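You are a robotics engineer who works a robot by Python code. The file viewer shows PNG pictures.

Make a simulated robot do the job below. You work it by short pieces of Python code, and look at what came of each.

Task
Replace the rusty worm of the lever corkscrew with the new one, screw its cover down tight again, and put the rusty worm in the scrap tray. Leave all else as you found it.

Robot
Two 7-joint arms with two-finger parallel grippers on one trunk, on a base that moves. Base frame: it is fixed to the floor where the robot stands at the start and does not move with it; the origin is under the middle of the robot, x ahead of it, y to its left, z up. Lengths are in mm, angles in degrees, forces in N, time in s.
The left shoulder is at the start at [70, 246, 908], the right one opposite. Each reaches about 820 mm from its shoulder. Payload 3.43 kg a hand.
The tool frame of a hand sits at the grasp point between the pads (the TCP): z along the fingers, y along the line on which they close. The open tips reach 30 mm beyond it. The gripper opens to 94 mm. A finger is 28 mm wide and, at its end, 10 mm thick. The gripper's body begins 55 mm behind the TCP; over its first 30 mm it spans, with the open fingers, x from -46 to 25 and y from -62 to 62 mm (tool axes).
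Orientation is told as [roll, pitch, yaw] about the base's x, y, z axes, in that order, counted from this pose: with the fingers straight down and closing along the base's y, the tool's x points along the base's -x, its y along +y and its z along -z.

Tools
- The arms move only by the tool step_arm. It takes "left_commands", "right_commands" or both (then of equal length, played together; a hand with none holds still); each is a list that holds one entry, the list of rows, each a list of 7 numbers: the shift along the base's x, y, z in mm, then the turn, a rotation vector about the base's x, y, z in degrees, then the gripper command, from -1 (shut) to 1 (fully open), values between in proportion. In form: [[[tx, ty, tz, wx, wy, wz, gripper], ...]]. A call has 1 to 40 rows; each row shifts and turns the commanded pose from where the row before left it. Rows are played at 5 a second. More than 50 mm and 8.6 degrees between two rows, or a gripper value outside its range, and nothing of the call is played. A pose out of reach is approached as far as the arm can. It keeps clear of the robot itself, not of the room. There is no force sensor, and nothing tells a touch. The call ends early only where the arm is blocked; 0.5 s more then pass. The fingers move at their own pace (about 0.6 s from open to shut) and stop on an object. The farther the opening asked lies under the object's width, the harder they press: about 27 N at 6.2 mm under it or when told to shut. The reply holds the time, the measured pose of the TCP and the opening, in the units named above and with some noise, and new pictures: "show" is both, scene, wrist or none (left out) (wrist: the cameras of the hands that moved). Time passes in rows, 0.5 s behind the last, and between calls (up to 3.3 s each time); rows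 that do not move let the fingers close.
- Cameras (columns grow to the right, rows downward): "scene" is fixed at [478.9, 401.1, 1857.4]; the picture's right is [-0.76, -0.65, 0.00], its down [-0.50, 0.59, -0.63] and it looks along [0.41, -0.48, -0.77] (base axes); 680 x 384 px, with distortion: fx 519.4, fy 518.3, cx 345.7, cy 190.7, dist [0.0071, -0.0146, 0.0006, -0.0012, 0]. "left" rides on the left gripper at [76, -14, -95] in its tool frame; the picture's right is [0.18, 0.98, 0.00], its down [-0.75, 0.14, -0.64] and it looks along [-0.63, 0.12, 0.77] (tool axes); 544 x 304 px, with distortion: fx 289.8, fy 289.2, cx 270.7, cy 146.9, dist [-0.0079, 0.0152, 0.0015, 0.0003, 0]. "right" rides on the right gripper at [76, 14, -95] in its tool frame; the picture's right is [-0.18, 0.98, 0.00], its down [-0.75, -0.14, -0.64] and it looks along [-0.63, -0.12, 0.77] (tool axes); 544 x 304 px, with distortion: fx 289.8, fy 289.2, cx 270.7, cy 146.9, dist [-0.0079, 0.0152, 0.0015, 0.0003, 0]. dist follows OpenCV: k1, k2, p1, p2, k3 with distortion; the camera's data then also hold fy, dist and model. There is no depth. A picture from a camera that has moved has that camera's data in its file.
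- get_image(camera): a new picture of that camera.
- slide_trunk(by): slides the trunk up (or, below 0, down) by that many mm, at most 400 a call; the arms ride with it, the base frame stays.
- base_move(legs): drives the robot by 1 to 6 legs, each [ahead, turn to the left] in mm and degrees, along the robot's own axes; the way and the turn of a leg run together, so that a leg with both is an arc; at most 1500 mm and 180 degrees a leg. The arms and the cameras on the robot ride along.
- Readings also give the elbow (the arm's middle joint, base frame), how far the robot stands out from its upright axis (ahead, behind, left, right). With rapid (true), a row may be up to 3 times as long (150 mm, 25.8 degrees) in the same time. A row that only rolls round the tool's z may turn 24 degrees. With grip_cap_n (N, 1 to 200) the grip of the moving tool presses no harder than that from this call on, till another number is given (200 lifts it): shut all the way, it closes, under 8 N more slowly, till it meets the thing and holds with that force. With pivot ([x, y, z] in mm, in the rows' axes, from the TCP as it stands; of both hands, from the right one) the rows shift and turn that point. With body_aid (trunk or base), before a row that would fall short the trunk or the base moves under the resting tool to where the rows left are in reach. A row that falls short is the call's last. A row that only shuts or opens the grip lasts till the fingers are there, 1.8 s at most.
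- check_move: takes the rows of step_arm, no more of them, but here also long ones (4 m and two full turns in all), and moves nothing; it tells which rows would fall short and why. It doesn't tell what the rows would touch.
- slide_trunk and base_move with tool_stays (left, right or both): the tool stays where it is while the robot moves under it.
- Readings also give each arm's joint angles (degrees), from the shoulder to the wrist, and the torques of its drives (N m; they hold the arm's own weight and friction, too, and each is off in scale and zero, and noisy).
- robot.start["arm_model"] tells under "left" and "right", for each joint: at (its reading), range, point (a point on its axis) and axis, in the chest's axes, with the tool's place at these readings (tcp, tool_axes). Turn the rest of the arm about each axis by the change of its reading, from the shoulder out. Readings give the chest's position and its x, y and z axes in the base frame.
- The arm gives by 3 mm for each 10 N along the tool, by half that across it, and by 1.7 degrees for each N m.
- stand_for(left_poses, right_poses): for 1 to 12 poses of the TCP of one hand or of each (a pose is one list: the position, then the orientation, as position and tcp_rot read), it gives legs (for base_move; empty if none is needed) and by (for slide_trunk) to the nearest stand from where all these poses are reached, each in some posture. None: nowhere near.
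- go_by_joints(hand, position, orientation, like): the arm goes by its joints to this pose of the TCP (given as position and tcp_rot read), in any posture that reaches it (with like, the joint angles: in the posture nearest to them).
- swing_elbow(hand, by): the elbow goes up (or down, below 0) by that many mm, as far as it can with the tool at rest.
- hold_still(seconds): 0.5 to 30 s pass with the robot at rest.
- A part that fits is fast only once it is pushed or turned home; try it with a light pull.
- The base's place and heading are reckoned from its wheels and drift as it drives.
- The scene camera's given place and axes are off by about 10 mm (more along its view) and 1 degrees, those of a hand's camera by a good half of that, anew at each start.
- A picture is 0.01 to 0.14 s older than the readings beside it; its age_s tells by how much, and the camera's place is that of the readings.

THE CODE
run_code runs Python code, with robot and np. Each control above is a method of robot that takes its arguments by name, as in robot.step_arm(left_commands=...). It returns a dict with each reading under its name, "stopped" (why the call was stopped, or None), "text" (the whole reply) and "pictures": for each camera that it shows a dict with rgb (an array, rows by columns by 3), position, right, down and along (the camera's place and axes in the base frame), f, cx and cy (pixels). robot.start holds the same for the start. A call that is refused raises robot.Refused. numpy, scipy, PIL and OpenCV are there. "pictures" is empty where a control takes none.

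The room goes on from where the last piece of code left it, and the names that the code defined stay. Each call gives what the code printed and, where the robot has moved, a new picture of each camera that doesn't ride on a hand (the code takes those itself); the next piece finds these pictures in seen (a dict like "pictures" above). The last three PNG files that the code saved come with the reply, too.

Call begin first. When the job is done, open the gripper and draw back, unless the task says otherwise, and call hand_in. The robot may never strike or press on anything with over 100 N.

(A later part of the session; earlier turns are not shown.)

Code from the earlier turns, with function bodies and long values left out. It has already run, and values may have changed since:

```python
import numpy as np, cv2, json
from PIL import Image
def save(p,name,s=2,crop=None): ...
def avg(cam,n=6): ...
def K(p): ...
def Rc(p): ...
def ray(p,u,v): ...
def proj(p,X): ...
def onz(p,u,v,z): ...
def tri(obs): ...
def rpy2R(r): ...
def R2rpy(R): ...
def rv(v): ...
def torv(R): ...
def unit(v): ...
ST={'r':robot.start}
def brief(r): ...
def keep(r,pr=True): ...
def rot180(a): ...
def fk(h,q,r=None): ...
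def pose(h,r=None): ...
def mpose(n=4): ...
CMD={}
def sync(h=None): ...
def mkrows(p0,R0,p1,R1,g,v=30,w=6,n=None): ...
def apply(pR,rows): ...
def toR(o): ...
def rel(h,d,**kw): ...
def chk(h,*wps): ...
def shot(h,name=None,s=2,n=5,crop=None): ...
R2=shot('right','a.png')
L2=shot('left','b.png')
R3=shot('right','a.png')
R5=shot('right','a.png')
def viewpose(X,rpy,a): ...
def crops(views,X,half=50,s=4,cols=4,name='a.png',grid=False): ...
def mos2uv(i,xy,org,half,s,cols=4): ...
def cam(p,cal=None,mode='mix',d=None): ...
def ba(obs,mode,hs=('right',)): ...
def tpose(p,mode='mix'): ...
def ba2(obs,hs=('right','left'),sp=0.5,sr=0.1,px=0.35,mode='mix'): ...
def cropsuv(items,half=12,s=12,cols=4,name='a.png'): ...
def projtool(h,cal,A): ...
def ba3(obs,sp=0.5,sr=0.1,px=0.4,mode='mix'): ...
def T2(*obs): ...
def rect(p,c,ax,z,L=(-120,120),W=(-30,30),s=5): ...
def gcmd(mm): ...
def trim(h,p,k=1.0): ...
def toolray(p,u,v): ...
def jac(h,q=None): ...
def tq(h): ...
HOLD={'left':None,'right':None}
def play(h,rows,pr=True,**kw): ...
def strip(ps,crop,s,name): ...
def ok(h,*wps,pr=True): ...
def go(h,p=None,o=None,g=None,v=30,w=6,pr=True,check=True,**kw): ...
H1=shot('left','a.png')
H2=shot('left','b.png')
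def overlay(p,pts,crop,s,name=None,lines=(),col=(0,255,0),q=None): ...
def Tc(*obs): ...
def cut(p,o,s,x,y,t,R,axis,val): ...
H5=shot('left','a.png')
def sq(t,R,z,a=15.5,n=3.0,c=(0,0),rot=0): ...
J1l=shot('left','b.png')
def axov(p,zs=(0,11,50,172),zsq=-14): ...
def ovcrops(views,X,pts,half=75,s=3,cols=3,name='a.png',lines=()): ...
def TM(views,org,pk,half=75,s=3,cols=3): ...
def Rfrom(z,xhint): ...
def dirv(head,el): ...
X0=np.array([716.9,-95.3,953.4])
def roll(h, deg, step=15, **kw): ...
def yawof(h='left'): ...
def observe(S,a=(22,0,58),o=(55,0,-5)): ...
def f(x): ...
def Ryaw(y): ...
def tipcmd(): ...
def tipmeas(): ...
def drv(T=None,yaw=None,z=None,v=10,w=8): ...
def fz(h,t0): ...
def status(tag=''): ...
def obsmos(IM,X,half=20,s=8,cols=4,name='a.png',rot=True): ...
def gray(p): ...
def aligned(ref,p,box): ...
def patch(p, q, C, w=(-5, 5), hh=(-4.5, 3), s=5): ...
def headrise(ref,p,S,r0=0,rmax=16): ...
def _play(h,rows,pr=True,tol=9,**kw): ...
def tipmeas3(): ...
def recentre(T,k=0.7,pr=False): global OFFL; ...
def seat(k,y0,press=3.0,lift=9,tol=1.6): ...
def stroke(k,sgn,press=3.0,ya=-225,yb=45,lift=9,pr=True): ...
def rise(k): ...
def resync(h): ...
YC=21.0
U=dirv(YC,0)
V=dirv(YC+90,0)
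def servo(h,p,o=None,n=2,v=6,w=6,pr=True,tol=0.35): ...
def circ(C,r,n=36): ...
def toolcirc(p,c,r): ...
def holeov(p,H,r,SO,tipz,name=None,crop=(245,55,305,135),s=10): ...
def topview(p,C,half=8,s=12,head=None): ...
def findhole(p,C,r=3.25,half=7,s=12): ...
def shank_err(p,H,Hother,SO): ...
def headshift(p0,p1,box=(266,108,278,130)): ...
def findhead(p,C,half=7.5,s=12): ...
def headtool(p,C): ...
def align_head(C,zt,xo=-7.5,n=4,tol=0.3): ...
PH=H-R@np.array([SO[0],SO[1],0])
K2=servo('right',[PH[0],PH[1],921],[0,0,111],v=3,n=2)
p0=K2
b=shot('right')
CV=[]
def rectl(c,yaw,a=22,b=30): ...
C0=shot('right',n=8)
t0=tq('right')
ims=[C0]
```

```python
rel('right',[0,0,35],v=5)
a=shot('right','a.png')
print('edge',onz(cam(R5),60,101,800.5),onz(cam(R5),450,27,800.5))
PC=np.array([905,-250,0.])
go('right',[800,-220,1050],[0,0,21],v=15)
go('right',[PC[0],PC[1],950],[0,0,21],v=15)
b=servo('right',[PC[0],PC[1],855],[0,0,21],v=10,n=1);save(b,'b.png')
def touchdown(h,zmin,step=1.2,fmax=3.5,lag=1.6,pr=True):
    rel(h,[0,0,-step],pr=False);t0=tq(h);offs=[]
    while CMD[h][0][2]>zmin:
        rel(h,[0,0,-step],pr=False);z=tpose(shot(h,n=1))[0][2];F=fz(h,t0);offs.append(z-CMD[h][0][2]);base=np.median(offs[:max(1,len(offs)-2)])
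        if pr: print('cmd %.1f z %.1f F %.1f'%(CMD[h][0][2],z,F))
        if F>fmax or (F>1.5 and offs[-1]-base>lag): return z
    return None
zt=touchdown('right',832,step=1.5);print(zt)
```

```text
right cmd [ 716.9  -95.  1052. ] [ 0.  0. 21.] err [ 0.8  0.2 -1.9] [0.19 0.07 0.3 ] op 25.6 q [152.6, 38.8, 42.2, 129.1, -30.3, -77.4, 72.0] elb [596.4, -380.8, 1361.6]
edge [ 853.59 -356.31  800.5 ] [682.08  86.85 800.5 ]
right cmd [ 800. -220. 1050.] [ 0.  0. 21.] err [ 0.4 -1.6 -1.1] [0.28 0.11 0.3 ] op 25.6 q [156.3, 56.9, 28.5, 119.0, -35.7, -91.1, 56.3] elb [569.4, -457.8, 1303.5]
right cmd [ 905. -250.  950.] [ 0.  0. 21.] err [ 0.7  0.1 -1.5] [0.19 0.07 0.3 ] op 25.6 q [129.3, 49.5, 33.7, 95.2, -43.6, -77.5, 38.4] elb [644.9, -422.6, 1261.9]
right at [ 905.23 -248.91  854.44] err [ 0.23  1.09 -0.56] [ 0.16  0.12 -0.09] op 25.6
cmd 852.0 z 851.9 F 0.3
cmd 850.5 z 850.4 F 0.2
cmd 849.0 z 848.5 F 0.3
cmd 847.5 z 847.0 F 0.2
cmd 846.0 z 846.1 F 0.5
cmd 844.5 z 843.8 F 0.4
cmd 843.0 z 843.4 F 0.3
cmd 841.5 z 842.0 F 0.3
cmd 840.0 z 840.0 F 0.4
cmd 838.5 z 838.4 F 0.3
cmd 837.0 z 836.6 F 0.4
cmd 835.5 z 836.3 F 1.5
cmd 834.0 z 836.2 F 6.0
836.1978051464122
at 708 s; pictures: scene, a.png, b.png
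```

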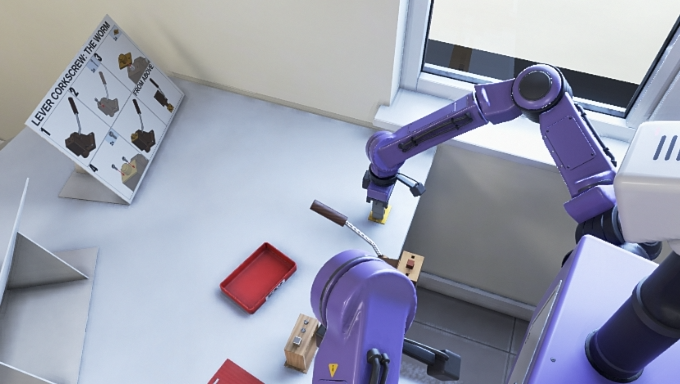

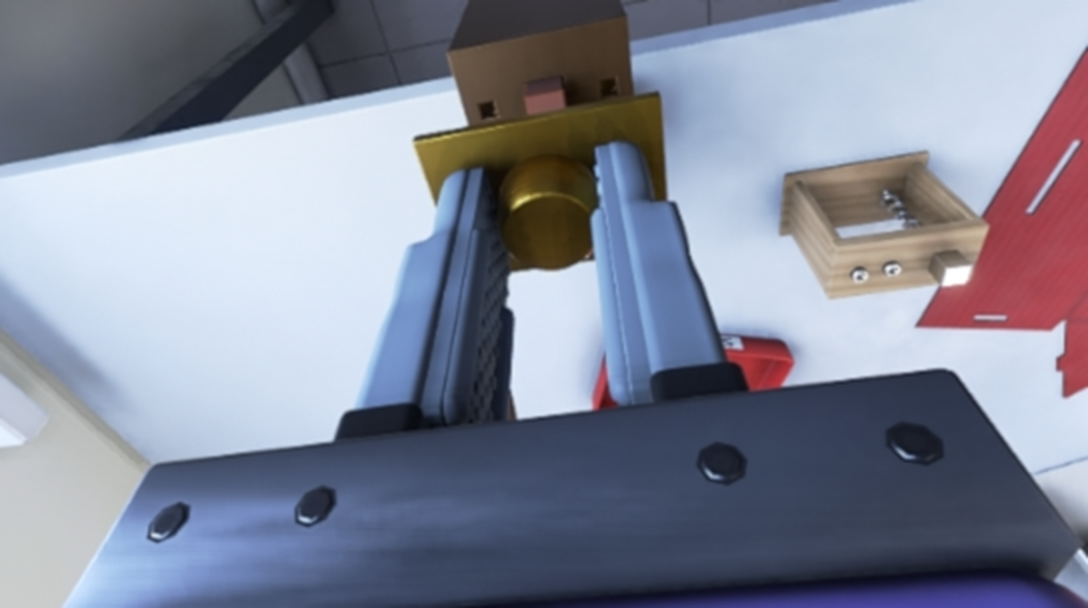

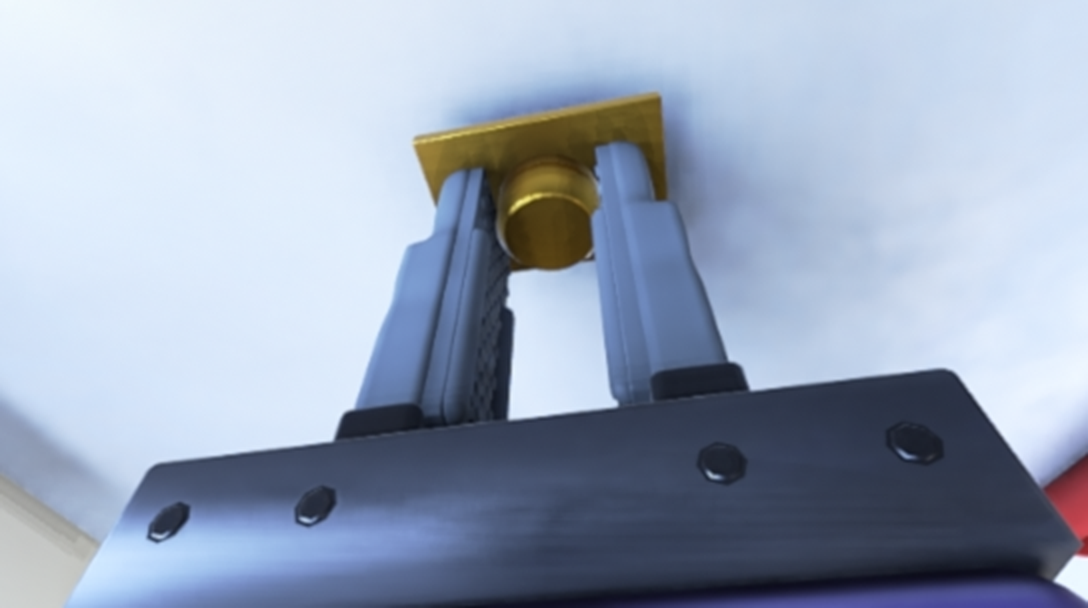

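```python
rel('right',[0,0,1.7],pr=False)
CT0=shot('right');HOLD['right']=None
play('right',[[0,0,0,0,0,0,gcmd(36)]]*2);CT1=shot('right')
rel('right',[0,0,40],v=8);CT2=shot('right')
go('right',[880,-240,1040],v=25,g=1)
XB=np.array([X0[0],X0[1],950.5])
go('right',[740,-120,1050],v=25)
WB=[]
for o,a in [([0,0,-60],[0,0,58]),([0,0,21],[0,0,55]),([0,0,111],[0,0,58]),([0,0,190],[0,0,58])]:
    p,R=viewpose(XB,o,a)
    go('right',p,R,w=8)
    WB.append(shot('right',n=6)); trim('right',WB[-1],0.3)
org=ovcrops(WB,XB,[],half=72,s=5,cols=2)
```

```text
right cmd [ 905.  -250.   835.7] [ 0.  0. 21.] err [ 0.6  0.3 -0.4] [-0.14  0.37 -0.1 ] op 35.9 q [113.6, 45.4, 33.3, 90.0, -52.3, -61.9, 34.8] elb [677.6, -397.1, 1221.5]
right cmd [ 905.  -250.   875.7] [ 0.  0. 21.] err [ 0.6  0.8 -1. ] [-0.14  0.37 -0.1 ] op 35.9 q [119.0, 47.2, 33.6, 92.5, -50.0, -67.3, 36.6] elb [665.6, -410.6, 1239.0]
right cmd [ 880. -240. 1040.] [ 0.  0. 21.] err [0.9 0.4 0.8] [-0.09 -0.04 -0.2 ] op 93.7 q [143.4, 50.2, 32.8, 100.4, -34.2, -89.6, 45.3] elb [613.3, -425.7, 1303.3]
right cmd [ 740. -120. 1050.] [ 0.  0. 21.] err [-1.5 -1.5  0.6] [-0.19 -0.07 -0.2 ] op 93.7 q [153.4, 42.9, 38.6, 127.3, -31.5, -80.7, 69.0] elb [593.2, -401.7, 1350.0]
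right cmd [ 716.9  -95.3 1008.5] [  0.  -0. -60.] err [ 0.6 -0.4  0.3] [-0.29  0.3  -0.  ] op 93.7 q [161.0, 19.7, 26.9, 130.6, -22.2, -54.4, 132.9] elb [569.0, -310.6, 1411.9]
right cmd [ 716.9  -95.3 1005.5] [ 0.  0. 21.] err [0.5 0.6 0.1] [-0.11  0.28 -0.  ] op 93.7 q [147.5, 37.0, 39.7, 130.7, -38.7, -70.2, 72.8] elb [614.2, -372.9, 1351.2]
right cmd [ 716.9  -95.3 1008.5] [  0.   0. 111.] err [ 0.3 -0.1 -0. ] [-0.41 -0.05 -0.2 ] op 93.7 q [132.1, 48.0, 56.0, 130.8, -43.9, -87.0, -4.3] elb [639.5, -409.0, 1285.9]
right cmd [ 716.9  -95.3 1008.5] [   0.    0. -170.] err [-0.1  0.4 -0.5] [-0.13  0.18  0.  ] op 93.7 q [116.7, 52.6, 70.4, 130.7, -46.5, -98.0, -75.8] elb [657.9, -420.1, 1239.5]
at 726 s; pictures: scene, a.png
```

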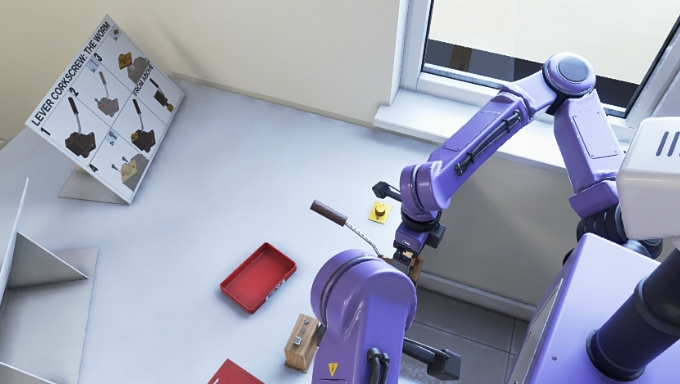

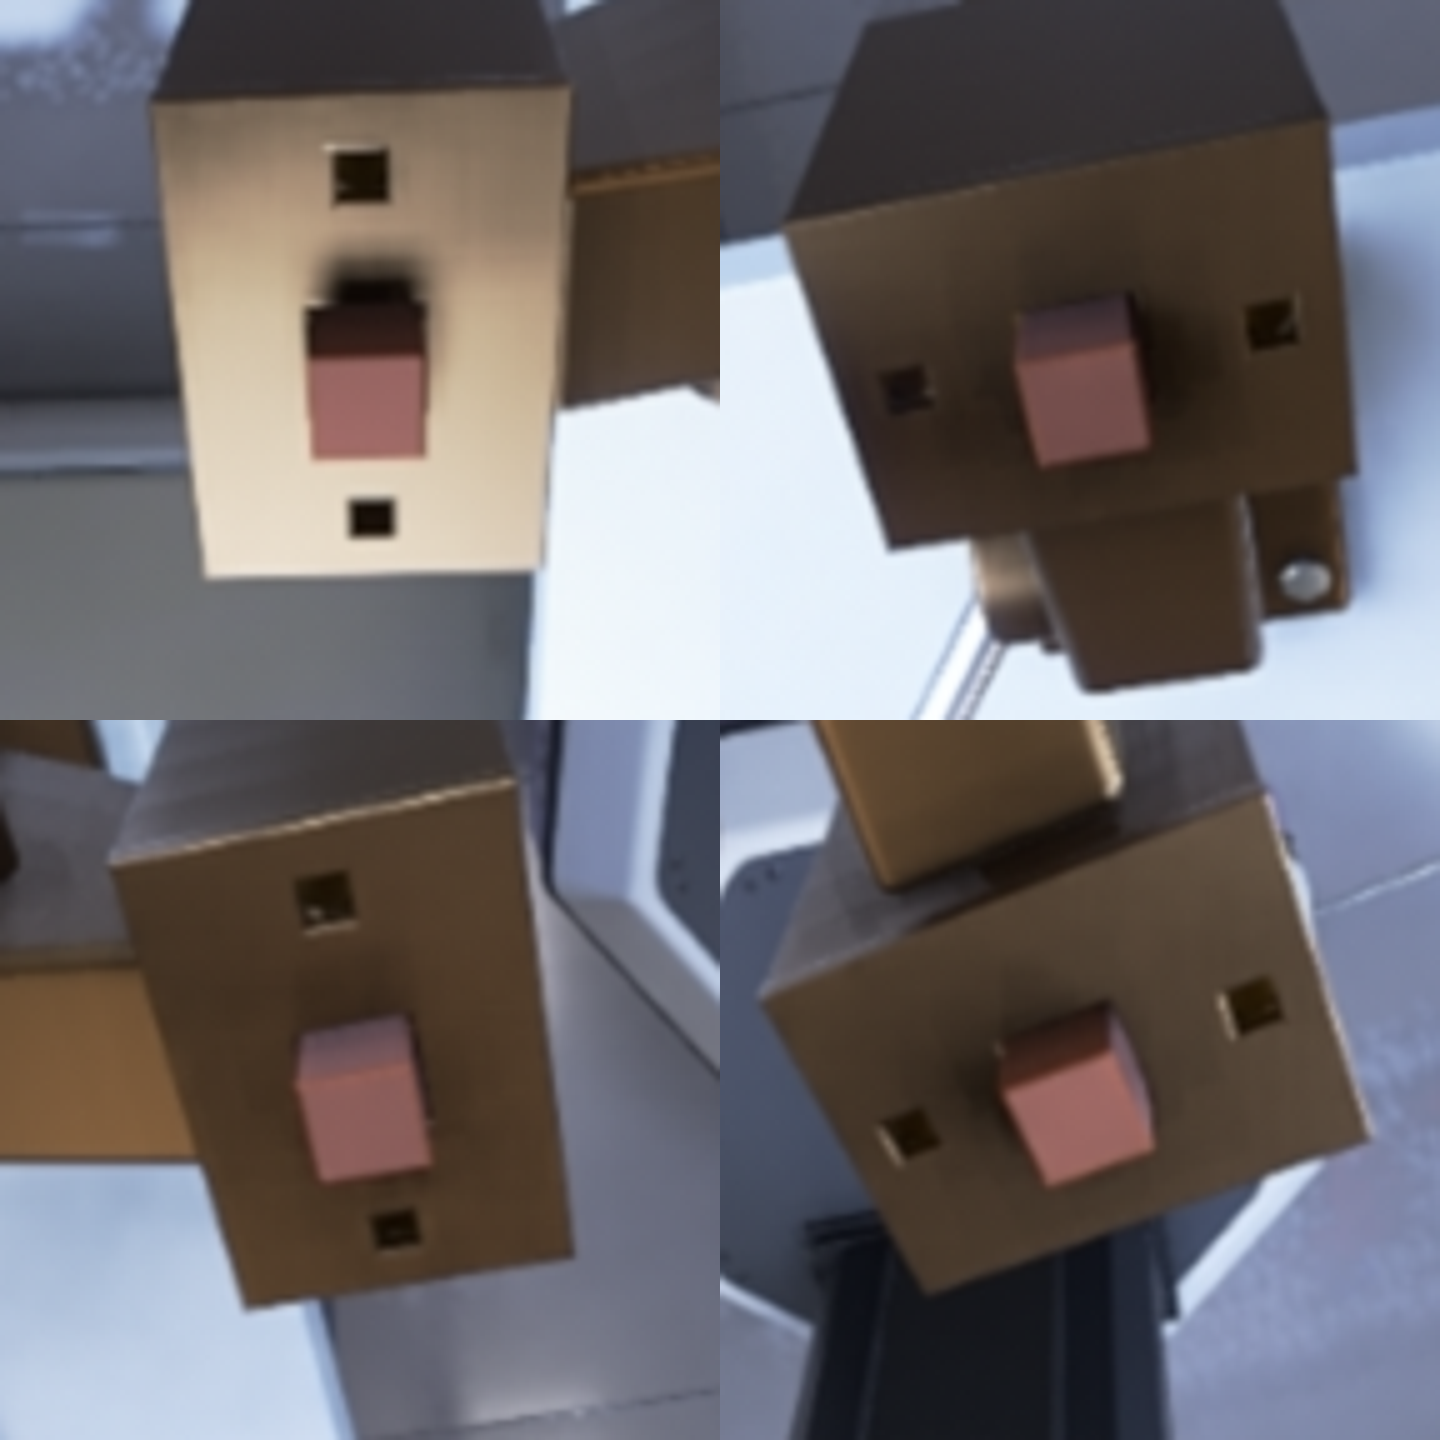

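```python
kw=dict(half=72,s=5,cols=2)
pk=dict(NL={0:(152,100),1:(1327,119),2:(575,1254),3:(931,1296)},FL={0:(572,88),1:(1358,472),2:(245,1309),3:(758,996)},NR={0:(206,577),1:(785,227),2:(516,782),3:(1372,1139)},FR={0:(544,567),1:(890,550),2:(110,865),3:(1264,792)},
hL={0:(360,176),1:(1273,324),2:(396,1228),3:(909,1135)},hR={0:(372,518),1:(908,390),2:(326,902),3:(1252,1007)},
wNL={0:(308,358),1:(1136,339),2:(433,1166),3:(1047,1187)},wFL={0:(424,354),1:(1150,449),2:(323,1184),3:(999,1083)},wNR={0:(313,459),1:(1018,358),2:(413,1056),3:(1155,1150)},wFR={0:(426,456),1:(1041,467),2:(297,1076),3:(1113,1046)})
B={k:TM(WB,org,v,**kw) for k,v in pk.items()}
for k,v in B.items(): print(k,v[0],np.round(v[1],2))
B={k:v[0] for k,v in B.items()}
def quad(a):
    NL,FL,NR,FR=a;c=(NL+FL+NR+FR)/4;e=(FL+FR-NL-NR)/2;f=(NL+FL-NR-FR)/2
    return c,np.linalg.norm(e),np.linalg.norm(f),np.degrees(np.arctan2(e[1],e[0])),np.degrees(np.arctan2(f[1],f[0]))-90
print(quad([B[k] for k in ['NL','FL','NR','FR']]));print(quad([B['w'+k] for k in ['NL','FL','NR','FR']]));d=B['hL']-B['hR'];print(np.linalg.norm(d),np.degrees(np.arctan2(d[1],d[0]))-90)
```

```text
NL [686.44 -75.45 949.32] [0.44 0.22 0.28 0.09]
FL [726.85 -59.73 948.96] [0.8  0.5  0.4  0.64]
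NR [ 707.62 -130.09  949.58] [0.72 0.49 0.31 0.57]
FR [ 747.84 -114.65  949.39] [0.67 0.44 0.26 0.43]
hL [709.48 -75.19 949.33] [0.66 0.41 0.35 0.58]
hR [ 724.74 -114.77  949.72] [0.6  0.35 0.3  0.48]
wNL [708.81 -91.45 961.08] [0.86 0.61 0.45 0.4 ]
wFL [721.01 -86.97 960.79] [0.67 0.02 0.87 1.06]
wNR [ 713.29 -103.49  960.4 ] [0.7  0.61 0.34 0.1 ]
wFR [725.52 -98.95 960.42] [0.46 0.45 0.66 0.4 ]
(array([717.19, -94.98, 949.31]), np.float64(43.22680840913681), np.float64(58.701210319426266), np.float64(21.130958992890886), np.float64(21.055644061663116))
(array([717.16, -95.21, 960.67]), np.float64(13.019636777460997), np.float64(12.832616026904647), np.float64(20.262794723511497), np.float64(20.508065248378387))
42.41792935883748 21.087419352619122
at 726 s; pictures: none, as the robot has not moved
```

```python
for n,obs in dict(nr=[(H2,489,193),(H1,748,101),(H5,724,130)],fr=[(H2,383,179),(H1,682,188)],nl=[(H2,463,352),(H1,892,215),(H5,860,269)],fl=[(H2,354,335),(J1l,757,343)]).items():
    print(n,T2(*obs))
print(T2((H2,617,391),(H1,1072,62)))
print('lever',T2((R3,661,397),(L2,55,249),(B if 'h' in B else R3,661,397)),T2((R3,608,298),(L2,11,149),(R2,618,357)))
go('right',[780,-60,1060],[0,0,60],w=8)
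go('right',[900,40,1060],[0,0,21],v=25)
TR1=shot('right','a.png')
go('right',[930,60,1030],[0,0,90],v=25,w=8)
TR2=shot('right','b.png')
```

```text
nr (array([947.7 ,  -0.84, 807.06]), [3.3510652158476444, 1.9253785542882784, 1.4915904527694503])
fr (array([1049.9 ,    1.54,  811.56]), [0.6280650628123279, 0.628065062812478])
nl (array([940.11, 148.29, 811.49]), [0.7547538209923558, 0.7999589583287985, 1.183072223007031])
fl (array([1049.28,  155.74,  796.41]), [1.3133822887301017, 1.3133822887302693])
(array([799.95, 150.24, 880.52]), [1.2661705705415673, 1.2661705705416182])
lever (array([961.4 , -69.56, 967.01]), [2.091695879402825, 4.183391758805415, 2.091695879402825]) (array([892.77, -96.53, 932.05]), [0.37078028797090723, 1.7719994103809729, 1.6526688531067748])
right cmd [ 780.  -60. 1060.] [ 0.  0. 60.] err [-0.8 -0.1 -0.6] [ 0.17 -0.1  -0.3 ] op 93.7 q [141.3, 32.8, 49.2, 112.9, -28.8, -83.1, 32.0] elb [636.3, -349.2, 1344.3]
right cmd [ 900.   40. 1060.] [ 0.  0. 21.] err [-0.2  2.4 -1.6] [-0.09 -0.04 -0.2 ] op 93.7 q [127.5, 4.3, 45.1, 69.0, -12.4, -88.1, 56.1] elb [679.9, -204.1, 1320.3]
right cmd [ 930.   60. 1030.] [ 0.  0. 90.] err [-0.9 -0.7 -1.9] [-0.1  0.3  0.1] op 93.7 q [112.1, 4.2, 59.7, 56.3, -25.9, -97.1, -7.3] elb [708.2, -188.4, 1257.2]
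at 733 s; pictures: scene, a.png, b.png
```

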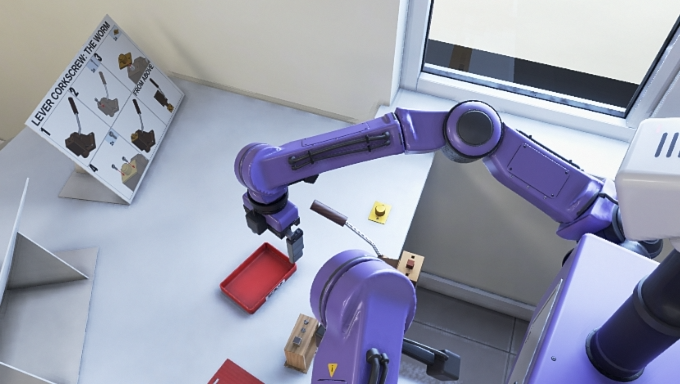

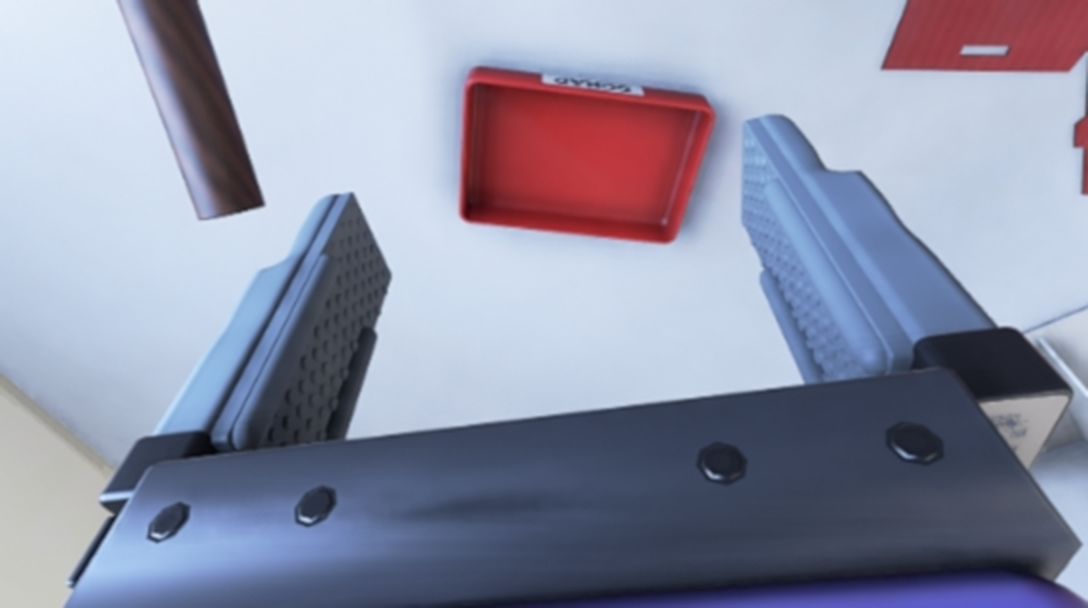

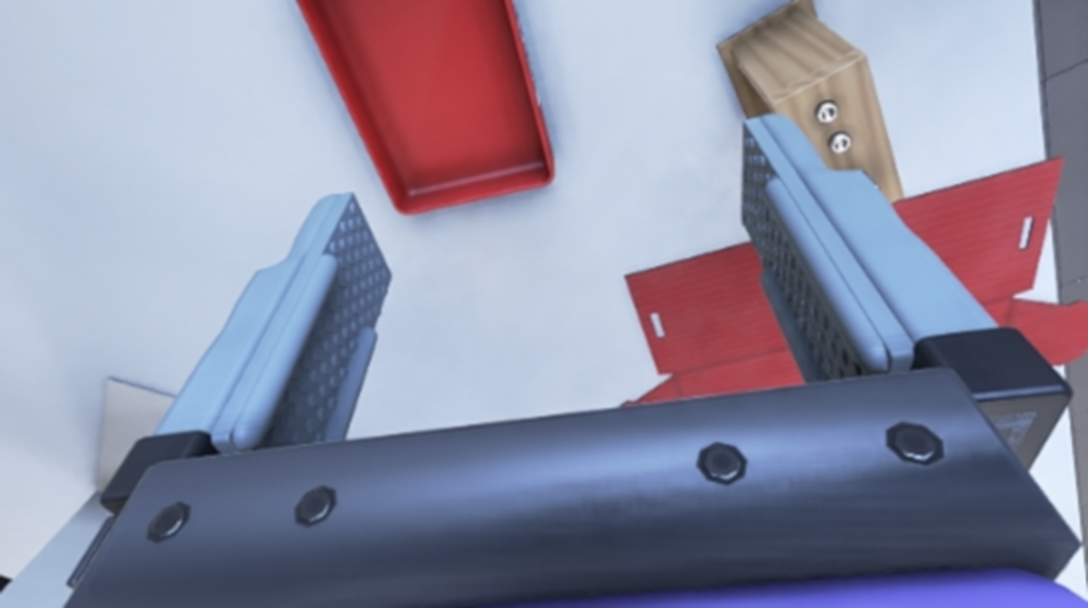

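```python
print(T2((TR1,716,108),(TR2,554,184)),T2((TR1,673,244),(TR2,401,215)))
TRAY=[onz(cam(TR1),u/2-.5,v/2-.5,822) for u,v in [(464,81),(716,108),(673,244),(458,221)]];print(np.array(TRAY))
TC=np.mean(TRAY,0);print(TC)
for head in [0,20,35,50]:
  for tilt in [45,60]:
    for up in [1,-1]:
      R=Rfrom(dirv(head,tilt-90),[0,0,up]);p=TC-dirv(head,0)*38+[0,0,15]-R[:,2]*25
      print(head,tilt,up,p,R2rpy(R),'wrist',p-190*R[:,2],end=' ');ok('right',(p+[0,0,150],R),(p,R))
```

```text
(array([941.57, 149.9 , 821.59]), [1.0206303231939031, 1.0206303231938234]) (array([1037.13,  152.65,  824.34]), [0.509096600054743, 0.5090966000548928])
[[ 949.99    0.85  822.  ]
 [ 940.74  148.84  822.  ]
 [1039.07  153.98  822.  ]
 [1045.82    4.57  822.  ]]
[993.9   77.06 822.  ]
0 45 1 [938.23  77.06 854.68] [  0.  45. 180.] wrist [803.87  77.06 989.03] right every row is in reach
0 45 -1 [938.23  77.06 854.68] [  0. -45.   0.] wrist [803.87  77.06 989.03] right every row is in reach
0 60 1 [934.25  77.06 849.5 ] [  0.  60. 180.] wrist [769.71  77.06 944.5 ] right every row is in reach
0 60 -1 [934.25  77.06 849.5 ] [  0. -60.   0.] wrist [769.71  77.06 944.5 ] right every row is in reach
20 45 1 [941.58  58.02 854.68] [   0.   45. -160.] wrist [815.33  12.07 989.03] right every row is in reach
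20 45 -1 [941.58  58.02 854.68] [ -0. -45.  20.] wrist [815.33  12.07 989.03] right every row is in reach
20 60 1 [937.85  56.66 849.5 ] [   0.   60. -160.] wrist [783.23   0.38 944.5 ] right every row is in reach
20 60 -1 [937.85  56.66 849.5 ] [ -0. -60.  20.] wrist [783.23   0.38 944.5 ] right every row is in reach
35 45 1 [948.29  45.12 854.68] [   0.   45. -145.] wrist [838.24 -31.94 989.03] right every row is in reach
35 45 -1 [948.29  45.12 854.68] [  0. -45.  35.] wrist [838.24 -31.94 989.03] right every row is in reach
35 60 1 [945.04  42.85 849.5 ] [  -0.   60. -145.] wrist [810.25 -51.53 944.5 ] right every row is in reach
35 60 -1 [945.04  42.85 849.5 ] [  0. -60.  35.] wrist [810.25 -51.53 944.5 ] right every row is in reach
50 45 1 [958.11  34.41 854.68] [   0.   45. -130.] wrist [871.76 -68.51 989.03] right every row is in reach
50 45 -1 [958.11  34.41 854.68] [  0. -45.  50.] wrist [871.76 -68.51 989.03] right every row is in reach
50 60 1 [955.56  31.37 849.5 ] [   0.   60. -130.] wrist [849.79 -94.68 944.5 ] right every row is in reach
50 60 -1 [955.56  31.37 849.5 ] [  0. -60.  50.] wrist [849.79 -94.68 944.5 ] right every row is in reach
at 733 s; pictures: scene
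```

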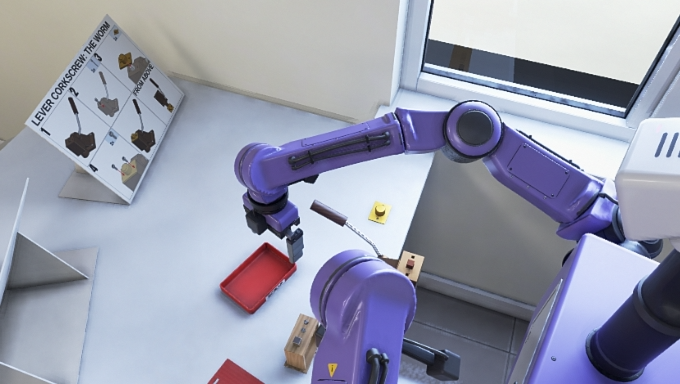

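```python
XW=np.array([717.17,-95.1,950.])
RP=rpy2R([0,-35,110.8]);PP=XW-7.7*V+[0,0,34.3]
go('right',[780,-60,1070],[0,0,111],v=25,w=8)
go('right',PP+[0,0,60],RP,g=gcmd(26),v=20)
a=servo('right',PP+[0,0,16],RP,v=8)
t0=tq('right')
b=servo('right',PP,RP,v=3);print(fz('right',t0))
def box(c,yaw,a,z0,z1):
    lo=rectl(np.array([c[0],c[1],z0]),yaw,a,a);hi=rectl(np.array([c[0],c[1],z1]),yaw,a,a);return [lo,hi]
Image.fromarray(np.hstack([overlay(p,[],(215,30,335,160),6,lines=box(XW,21,6.5,950,961)) for p in [a,b]])).save('a.png')
```

```text
right cmd [ 780.  -60. 1070.] [  0.   0. 111.] err [-1.3  1.3  0.3] [-0.12 -0.26 -0.1 ] op 93.7 q [131.9, 38.6, 61.4, 112.5, -32.1, -94.4, -9.8] elb [653.8, -368.9, 1307.3]
right cmd [ 719.93 -102.29 1044.3 ] [  0.  -35.  110.8] err [-1.23  1.29  1.  ] [-0.19 -0.07 -0.1 ] op 45.6 q [123.9, 72.7, 62.3, 129.5, -30.7, -76.5, -31.7] elb [583.6, -492.1, 1209.9]
right at [ 720.16 -101.68 1000.87] err [0.23 0.61 0.57] [-0.12 -0.01 -0.11] op 25.9
right at [ 720.57 -102.61  984.21] err [ 0.64 -0.32 -0.09] [-0.12  0.01 -0.07] op 25.9
-0.6323877703236925
at 743 s; pictures: scene, a.png
```

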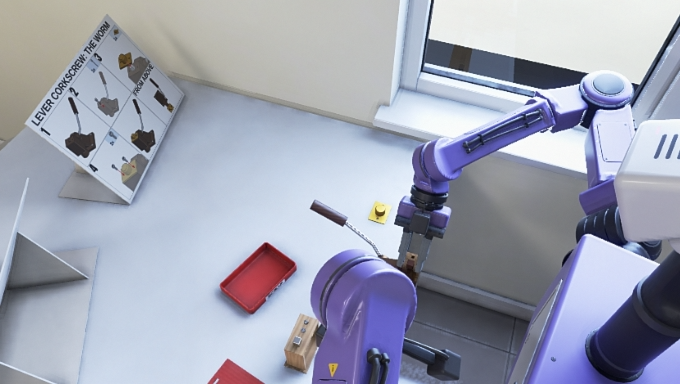

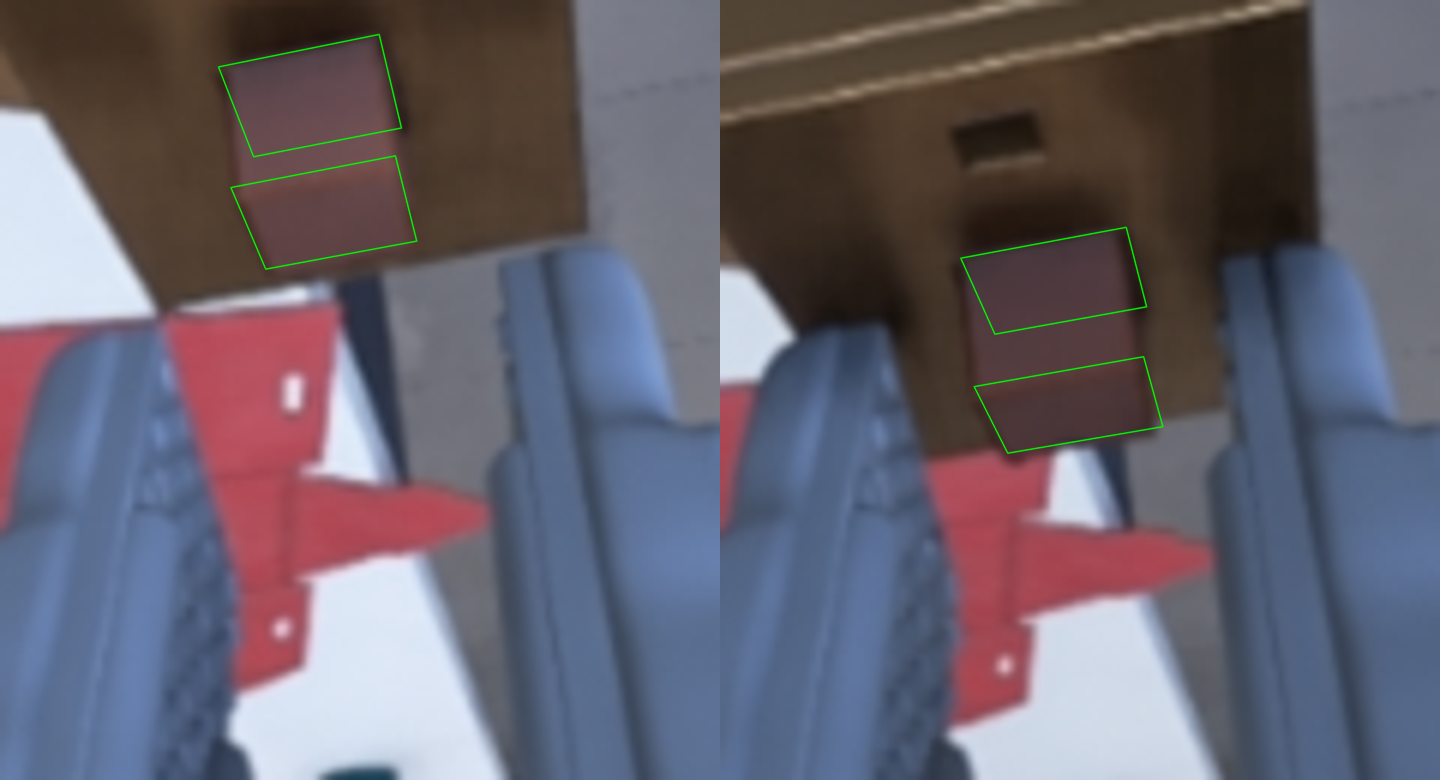

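```python
rel('right',-0.3*U,pr=False)
play('right',[[0,0,0,0,0,0,-1]]*3,grip_cap_n=20)
keep(robot.hold_still(seconds=0.5),False)
W0=shot('right');print(ST['r']['right_opening'],tpose(W0)[0]);t0=tq('right')
assert 10<ST['r']['right_opening']<15
HOLD['right']=ST['r']['right_opening'];ims=[W0];P0=tpose(W0)[0].copy()
for d in [3,5,10,12,15]:
    e=P0-tpose(ims[-1])[0]
    rel('right',[e[0]*.4,e[1]*.4,d],v=2,pr=False);ims.append(shot('right'));print(round(fz('right',t0),1),tpose(ims[-1])[0]-P0)
    if fz('right',t0)<-8: break
strip(ims,(235,0,315,130),3,'a.png');WUP=ims
```

```text
right cmd [ 719.65 -102.4   984.3 ] [  0.  -35.  110.8] err [-0.15 -0.5  -0.5 ] [ 0.24 -0.35 -0.29] op 12.1 q [117.6, 72.9, 57.3, 129.9, -40.1, -67.8, -38.5] elb [589.4, -488.3, 1193.4]
12.1 [ 719.76 -102.99  984.59]
-0.6 [-0.17  0.93  2.95]
-0.4 [0.5  0.9  8.93]
-0.6 [-0.34 -0.36 18.29]
0.8 [-1.1   0.15 29.21]
-0.5 [ 0.69  0.84 45.88]
at 752 s; pictures: scene, a.png
```

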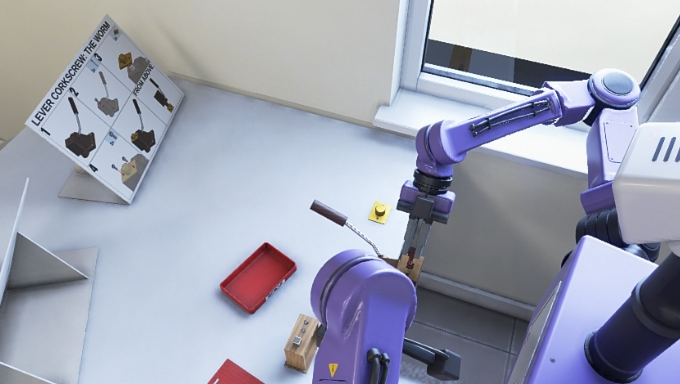

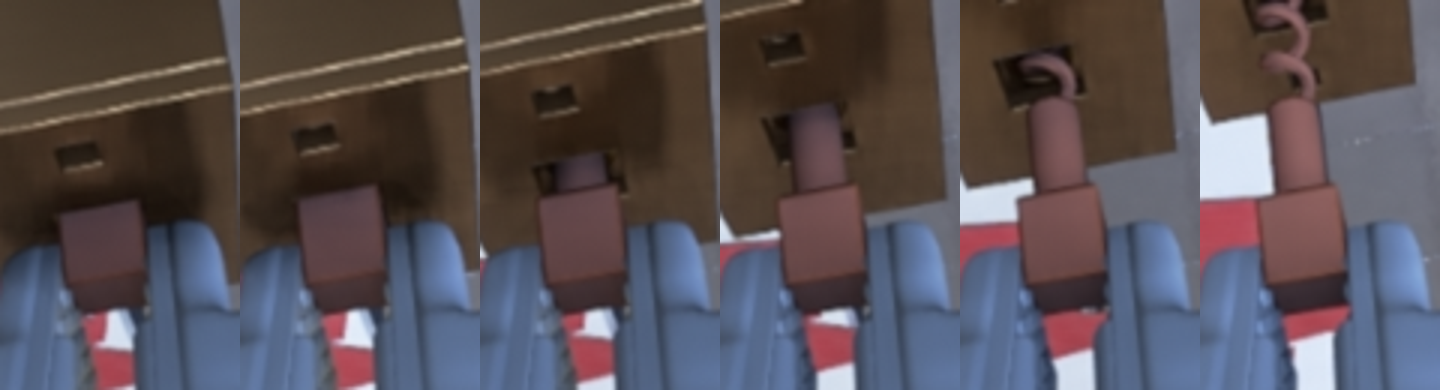

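```python
for d in [15,15,15,20]:
    e=P0-tpose(ims[-1])[0]
    rel('right',[e[0]*.4,e[1]*.4,d],v=3,pr=False);ims.append(shot('right'));print(round(fz('right',t0),1),tpose(ims[-1])[0]-P0)
    if fz('right',t0)<-8: break
resync('left')
go('left',[600,130,1200],[0,-15,-35],v=20)
LL=shot('left','a.png')
S2=avg('scene');save(S2,'b.png',6,(350,170,470,310))
```

```text
-0.6 [-0.13 -0.28 60.16]
-0.2 [ 1.39 -0.66 75.01]
-0.8 [ 0.64 -0.49 90.18]
-0.7 [  0.42  -0.69 110.22]
left cmd [ 600.  130. 1200.] [  0. -15. -35.] err [-0.4 -0.7  0.2] [-0.16  0.11  0.35] op 30.2 q [135.0, 50.8, 95.1, 131.0, -17.3, -107.0, 74.7] elb [462.8, 468.0, 1304.8]
at 760 s; pictures: scene, a.png, b.png
```

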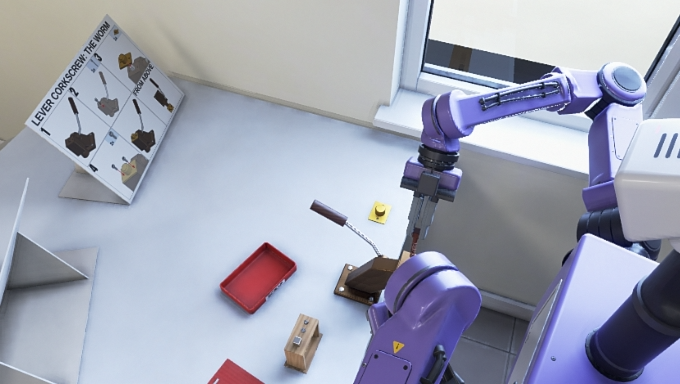

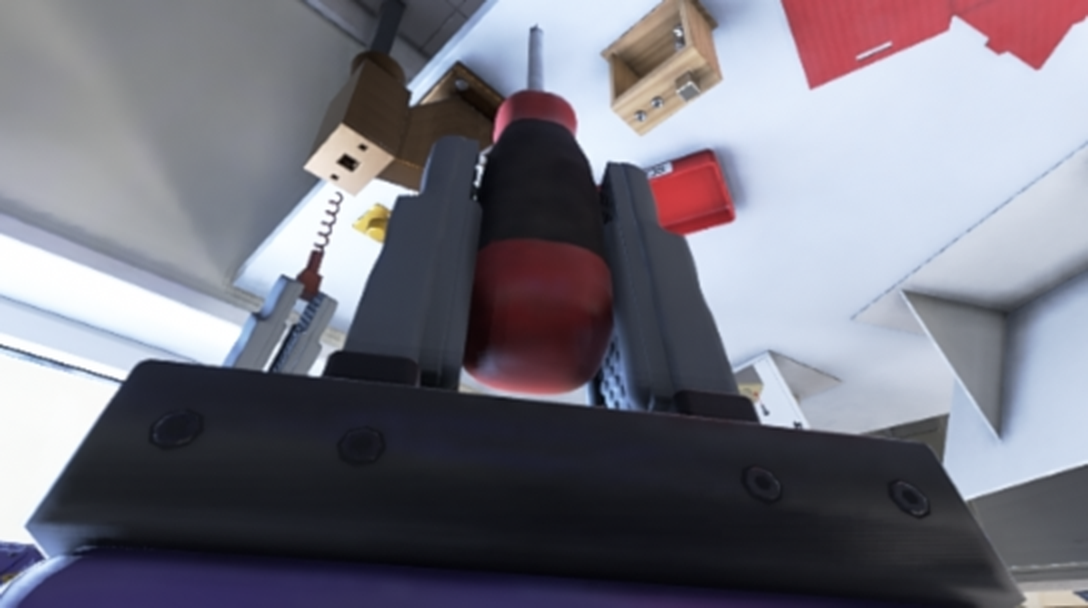

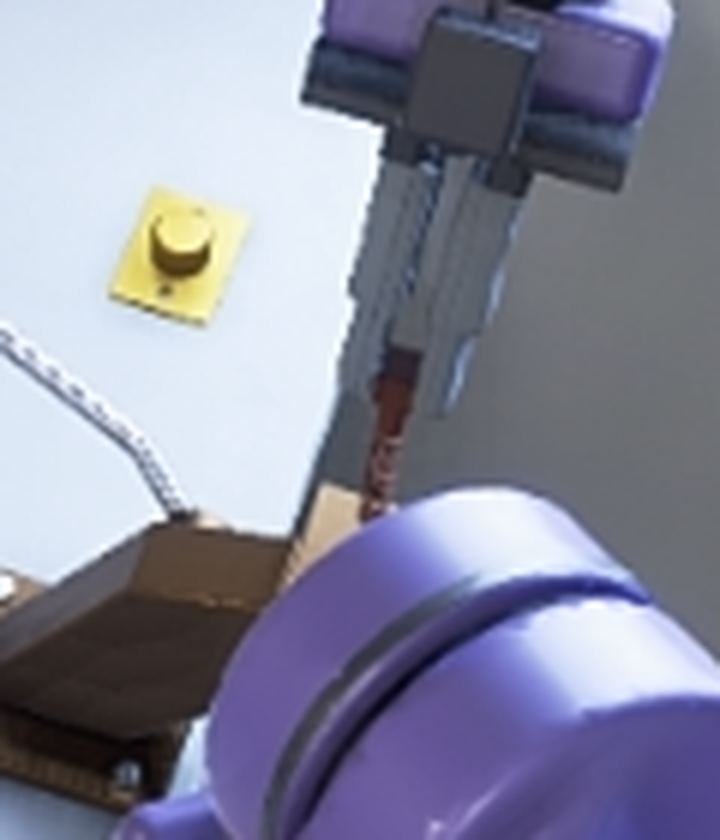

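```python
t,R=tpose(ims[-1]);top=t+R@(tpose(W0)[1].T@(XW+[0,0,12]-tpose(W0)[0]))
overlay(LL,[top-[0,0,d] for d in [0,16,32,50,60,70,80,90]],(135,60,200,165),9,'a.png');print(top)
WT=tpose(W0)[1].T@(XW+[0,0,12]-tpose(W0)[0]);WD=tpose(W0)[1].T@np.array([0,0,-1.]);print(WT,WD)
go('left',[560,260,1250],[0,0,10],v=25)
RD=Rfrom(dirv(50,-50),[0,0,1]);print(R2rpy(RD),RD@WD)
```

```text
[ 717.58  -95.81 1072.21]
[ 6.21 -0.23 23.25] [0.58 0.01 0.82]
left cmd [ 560.  260. 1250.] [ 0.  0. 10.] err [-1.9 -0.3 -0.3] [-0.1  -0.02 -0.1 ] op 30.2 q [160.6, 64.1, 72.2, 123.7, 19.4, -144.6, 122.3] elb [369.3, 496.4, 1302.2]
[   0.   40. -130.] [ 0.63  0.74 -0.26]
at 762 s; pictures: scene, a.png
```

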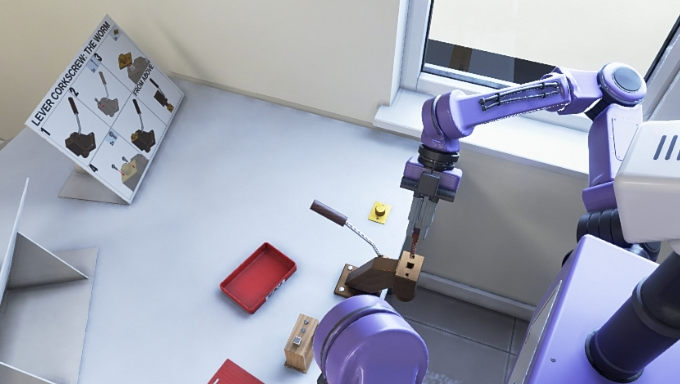

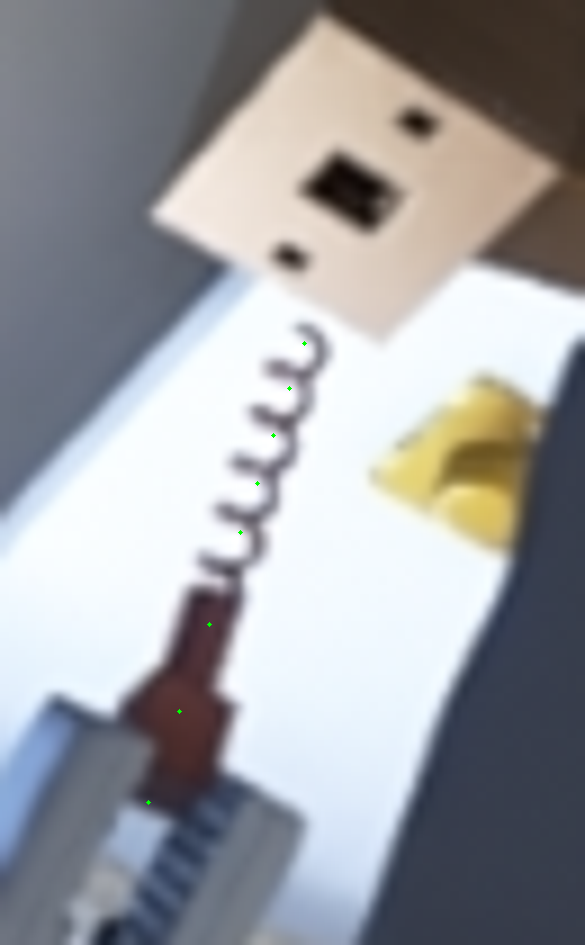

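```python
RD=Rfrom(dirv(48,-55),[0,0,1]);PD=np.array([966,68,842.])-RD@WT;print(PD,R2rpy(RD),RD@WD)
good=ok('right',([790,-30,1115],[0,0,120]),([880,40,1100],[0,10,175]),(PD+[0,0,200],RD),(PD,RD))
assert good
go('right',[790,-30,1115],[0,0,120],v=15,w=4)
go('right',[880,40,1100],[0,10,175],v=15,w=5)
go('right',PD+[0,0,200],RD,v=15,w=5)
go('right',PD+[0,0,70],RD,v=12)
a=shot('right','a.png')
```

```text
[953.84  54.16 857.48] [   0.   35. -132.] [ 0.63  0.7  -0.34]
right every row is in reach
right cmd [ 790.  -30. 1115.] [  0.   0. 120.] err [-0.6 -0.1  1.3] [ 0.31  0.06 -0.1 ] op 12.1 q [132.1, 32.9, 66.0, 103.6, -24.8, -101.0, -17.3] elb [658.3, -342.3, 1322.3]
right cmd [ 880.   40. 1100.] [  0.  10. 175.] err [ 2.6 -0.3  0.8] [0.11 0.09 0.12] op 12.1 q [114.0, 18.8, 79.1, 80.7, -42.7, -107.2, -71.0] elb [708.8, -264.5, 1270.9]
right cmd [ 953.84   54.16 1057.48] [   0.   35. -132.] err [ 3.66 -2.26  1.12] [-0.09  0.19 -0.04] op 12.1 q [93.4, 30.8, 94.5, 86.4, -77.9, -74.6, -139.1] elb [719.7, -318.0, 1174.3]
right cmd [953.84  54.16 927.48] [   0.   35. -132.] err [0.56 0.14 0.92] [-0.09  0.19 -0.14] op 12.1 q [83.1, 30.5, 88.0, 86.1, -92.5, -60.0, -140.6] elb [721.0, -318.5, 1123.2]
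at 773 s; pictures: scene, a.png
```

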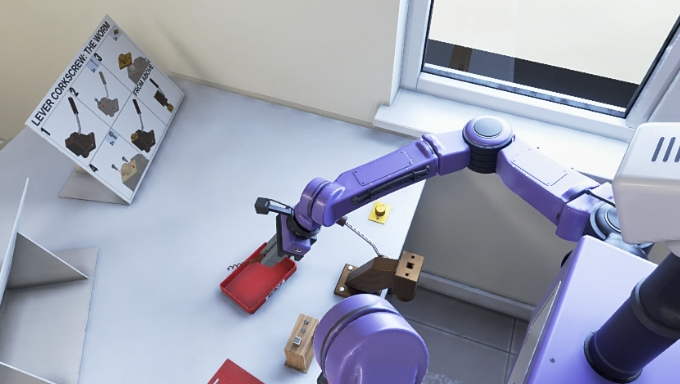

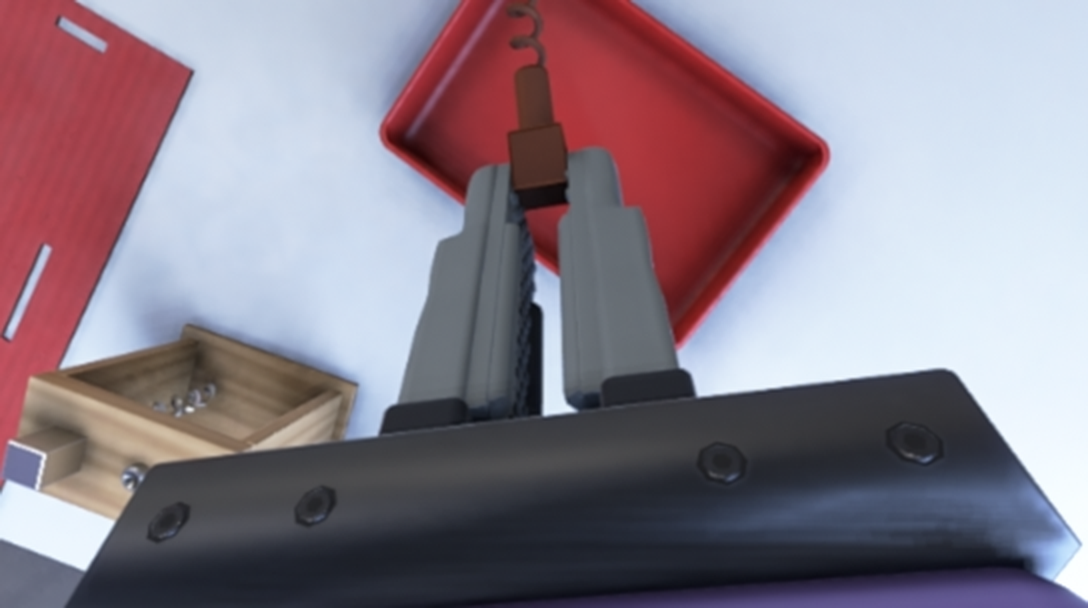

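```python
print(fk('right',ST['r']['right_joint angles'])[2][3:])
go('right',PD+[0,0,30],RD,v=6);t0=tq('right')
go('right',PD+[0,0,10],RD,v=4);print(fz('right',t0))
a=servo('right',PD+[0,0,1],RD,v=2,n=1);print(fz('right',t0));save(a,'a.png')
S2=avg('scene');save(S2,'b.png',6,(200,170,380,330))
```

```text
[[ 719.29 -317.89 1122.55]
 [ 789.6  -232.95 1108.6 ]
 [ 881.91  -26.4  1085.2 ]
 [ 902.91   -3.04 1040.06]]
right cmd [953.84  54.16 887.48] [   0.   35. -132.] err [ 2.16 -0.06  1.52] [-0.09  0.19 -0.14] op 12.1 q [77.9, 29.6, 87.6, 83.5, -97.9, -55.7, -142.2] elb [715.0, -311.0, 1104.5]
right cmd [953.84  54.16 867.48] [   0.   35. -132.] err [1.26 0.34 1.12] [-0.09  0.19 -0.14] op 12.1 q [76.1, 28.7, 87.3, 82.0, -99.7, -53.8, -142.8] elb [714.4, -311.6, 1094.4]
-0.0509171364702638
right at [954.92  54.04 858.56] err [ 1.08 -0.12  0.07] [-0.13  0.17 -0.17] op 12.1
-0.9060810523697009
at 778 s; pictures: scene, a.png, b.png
```

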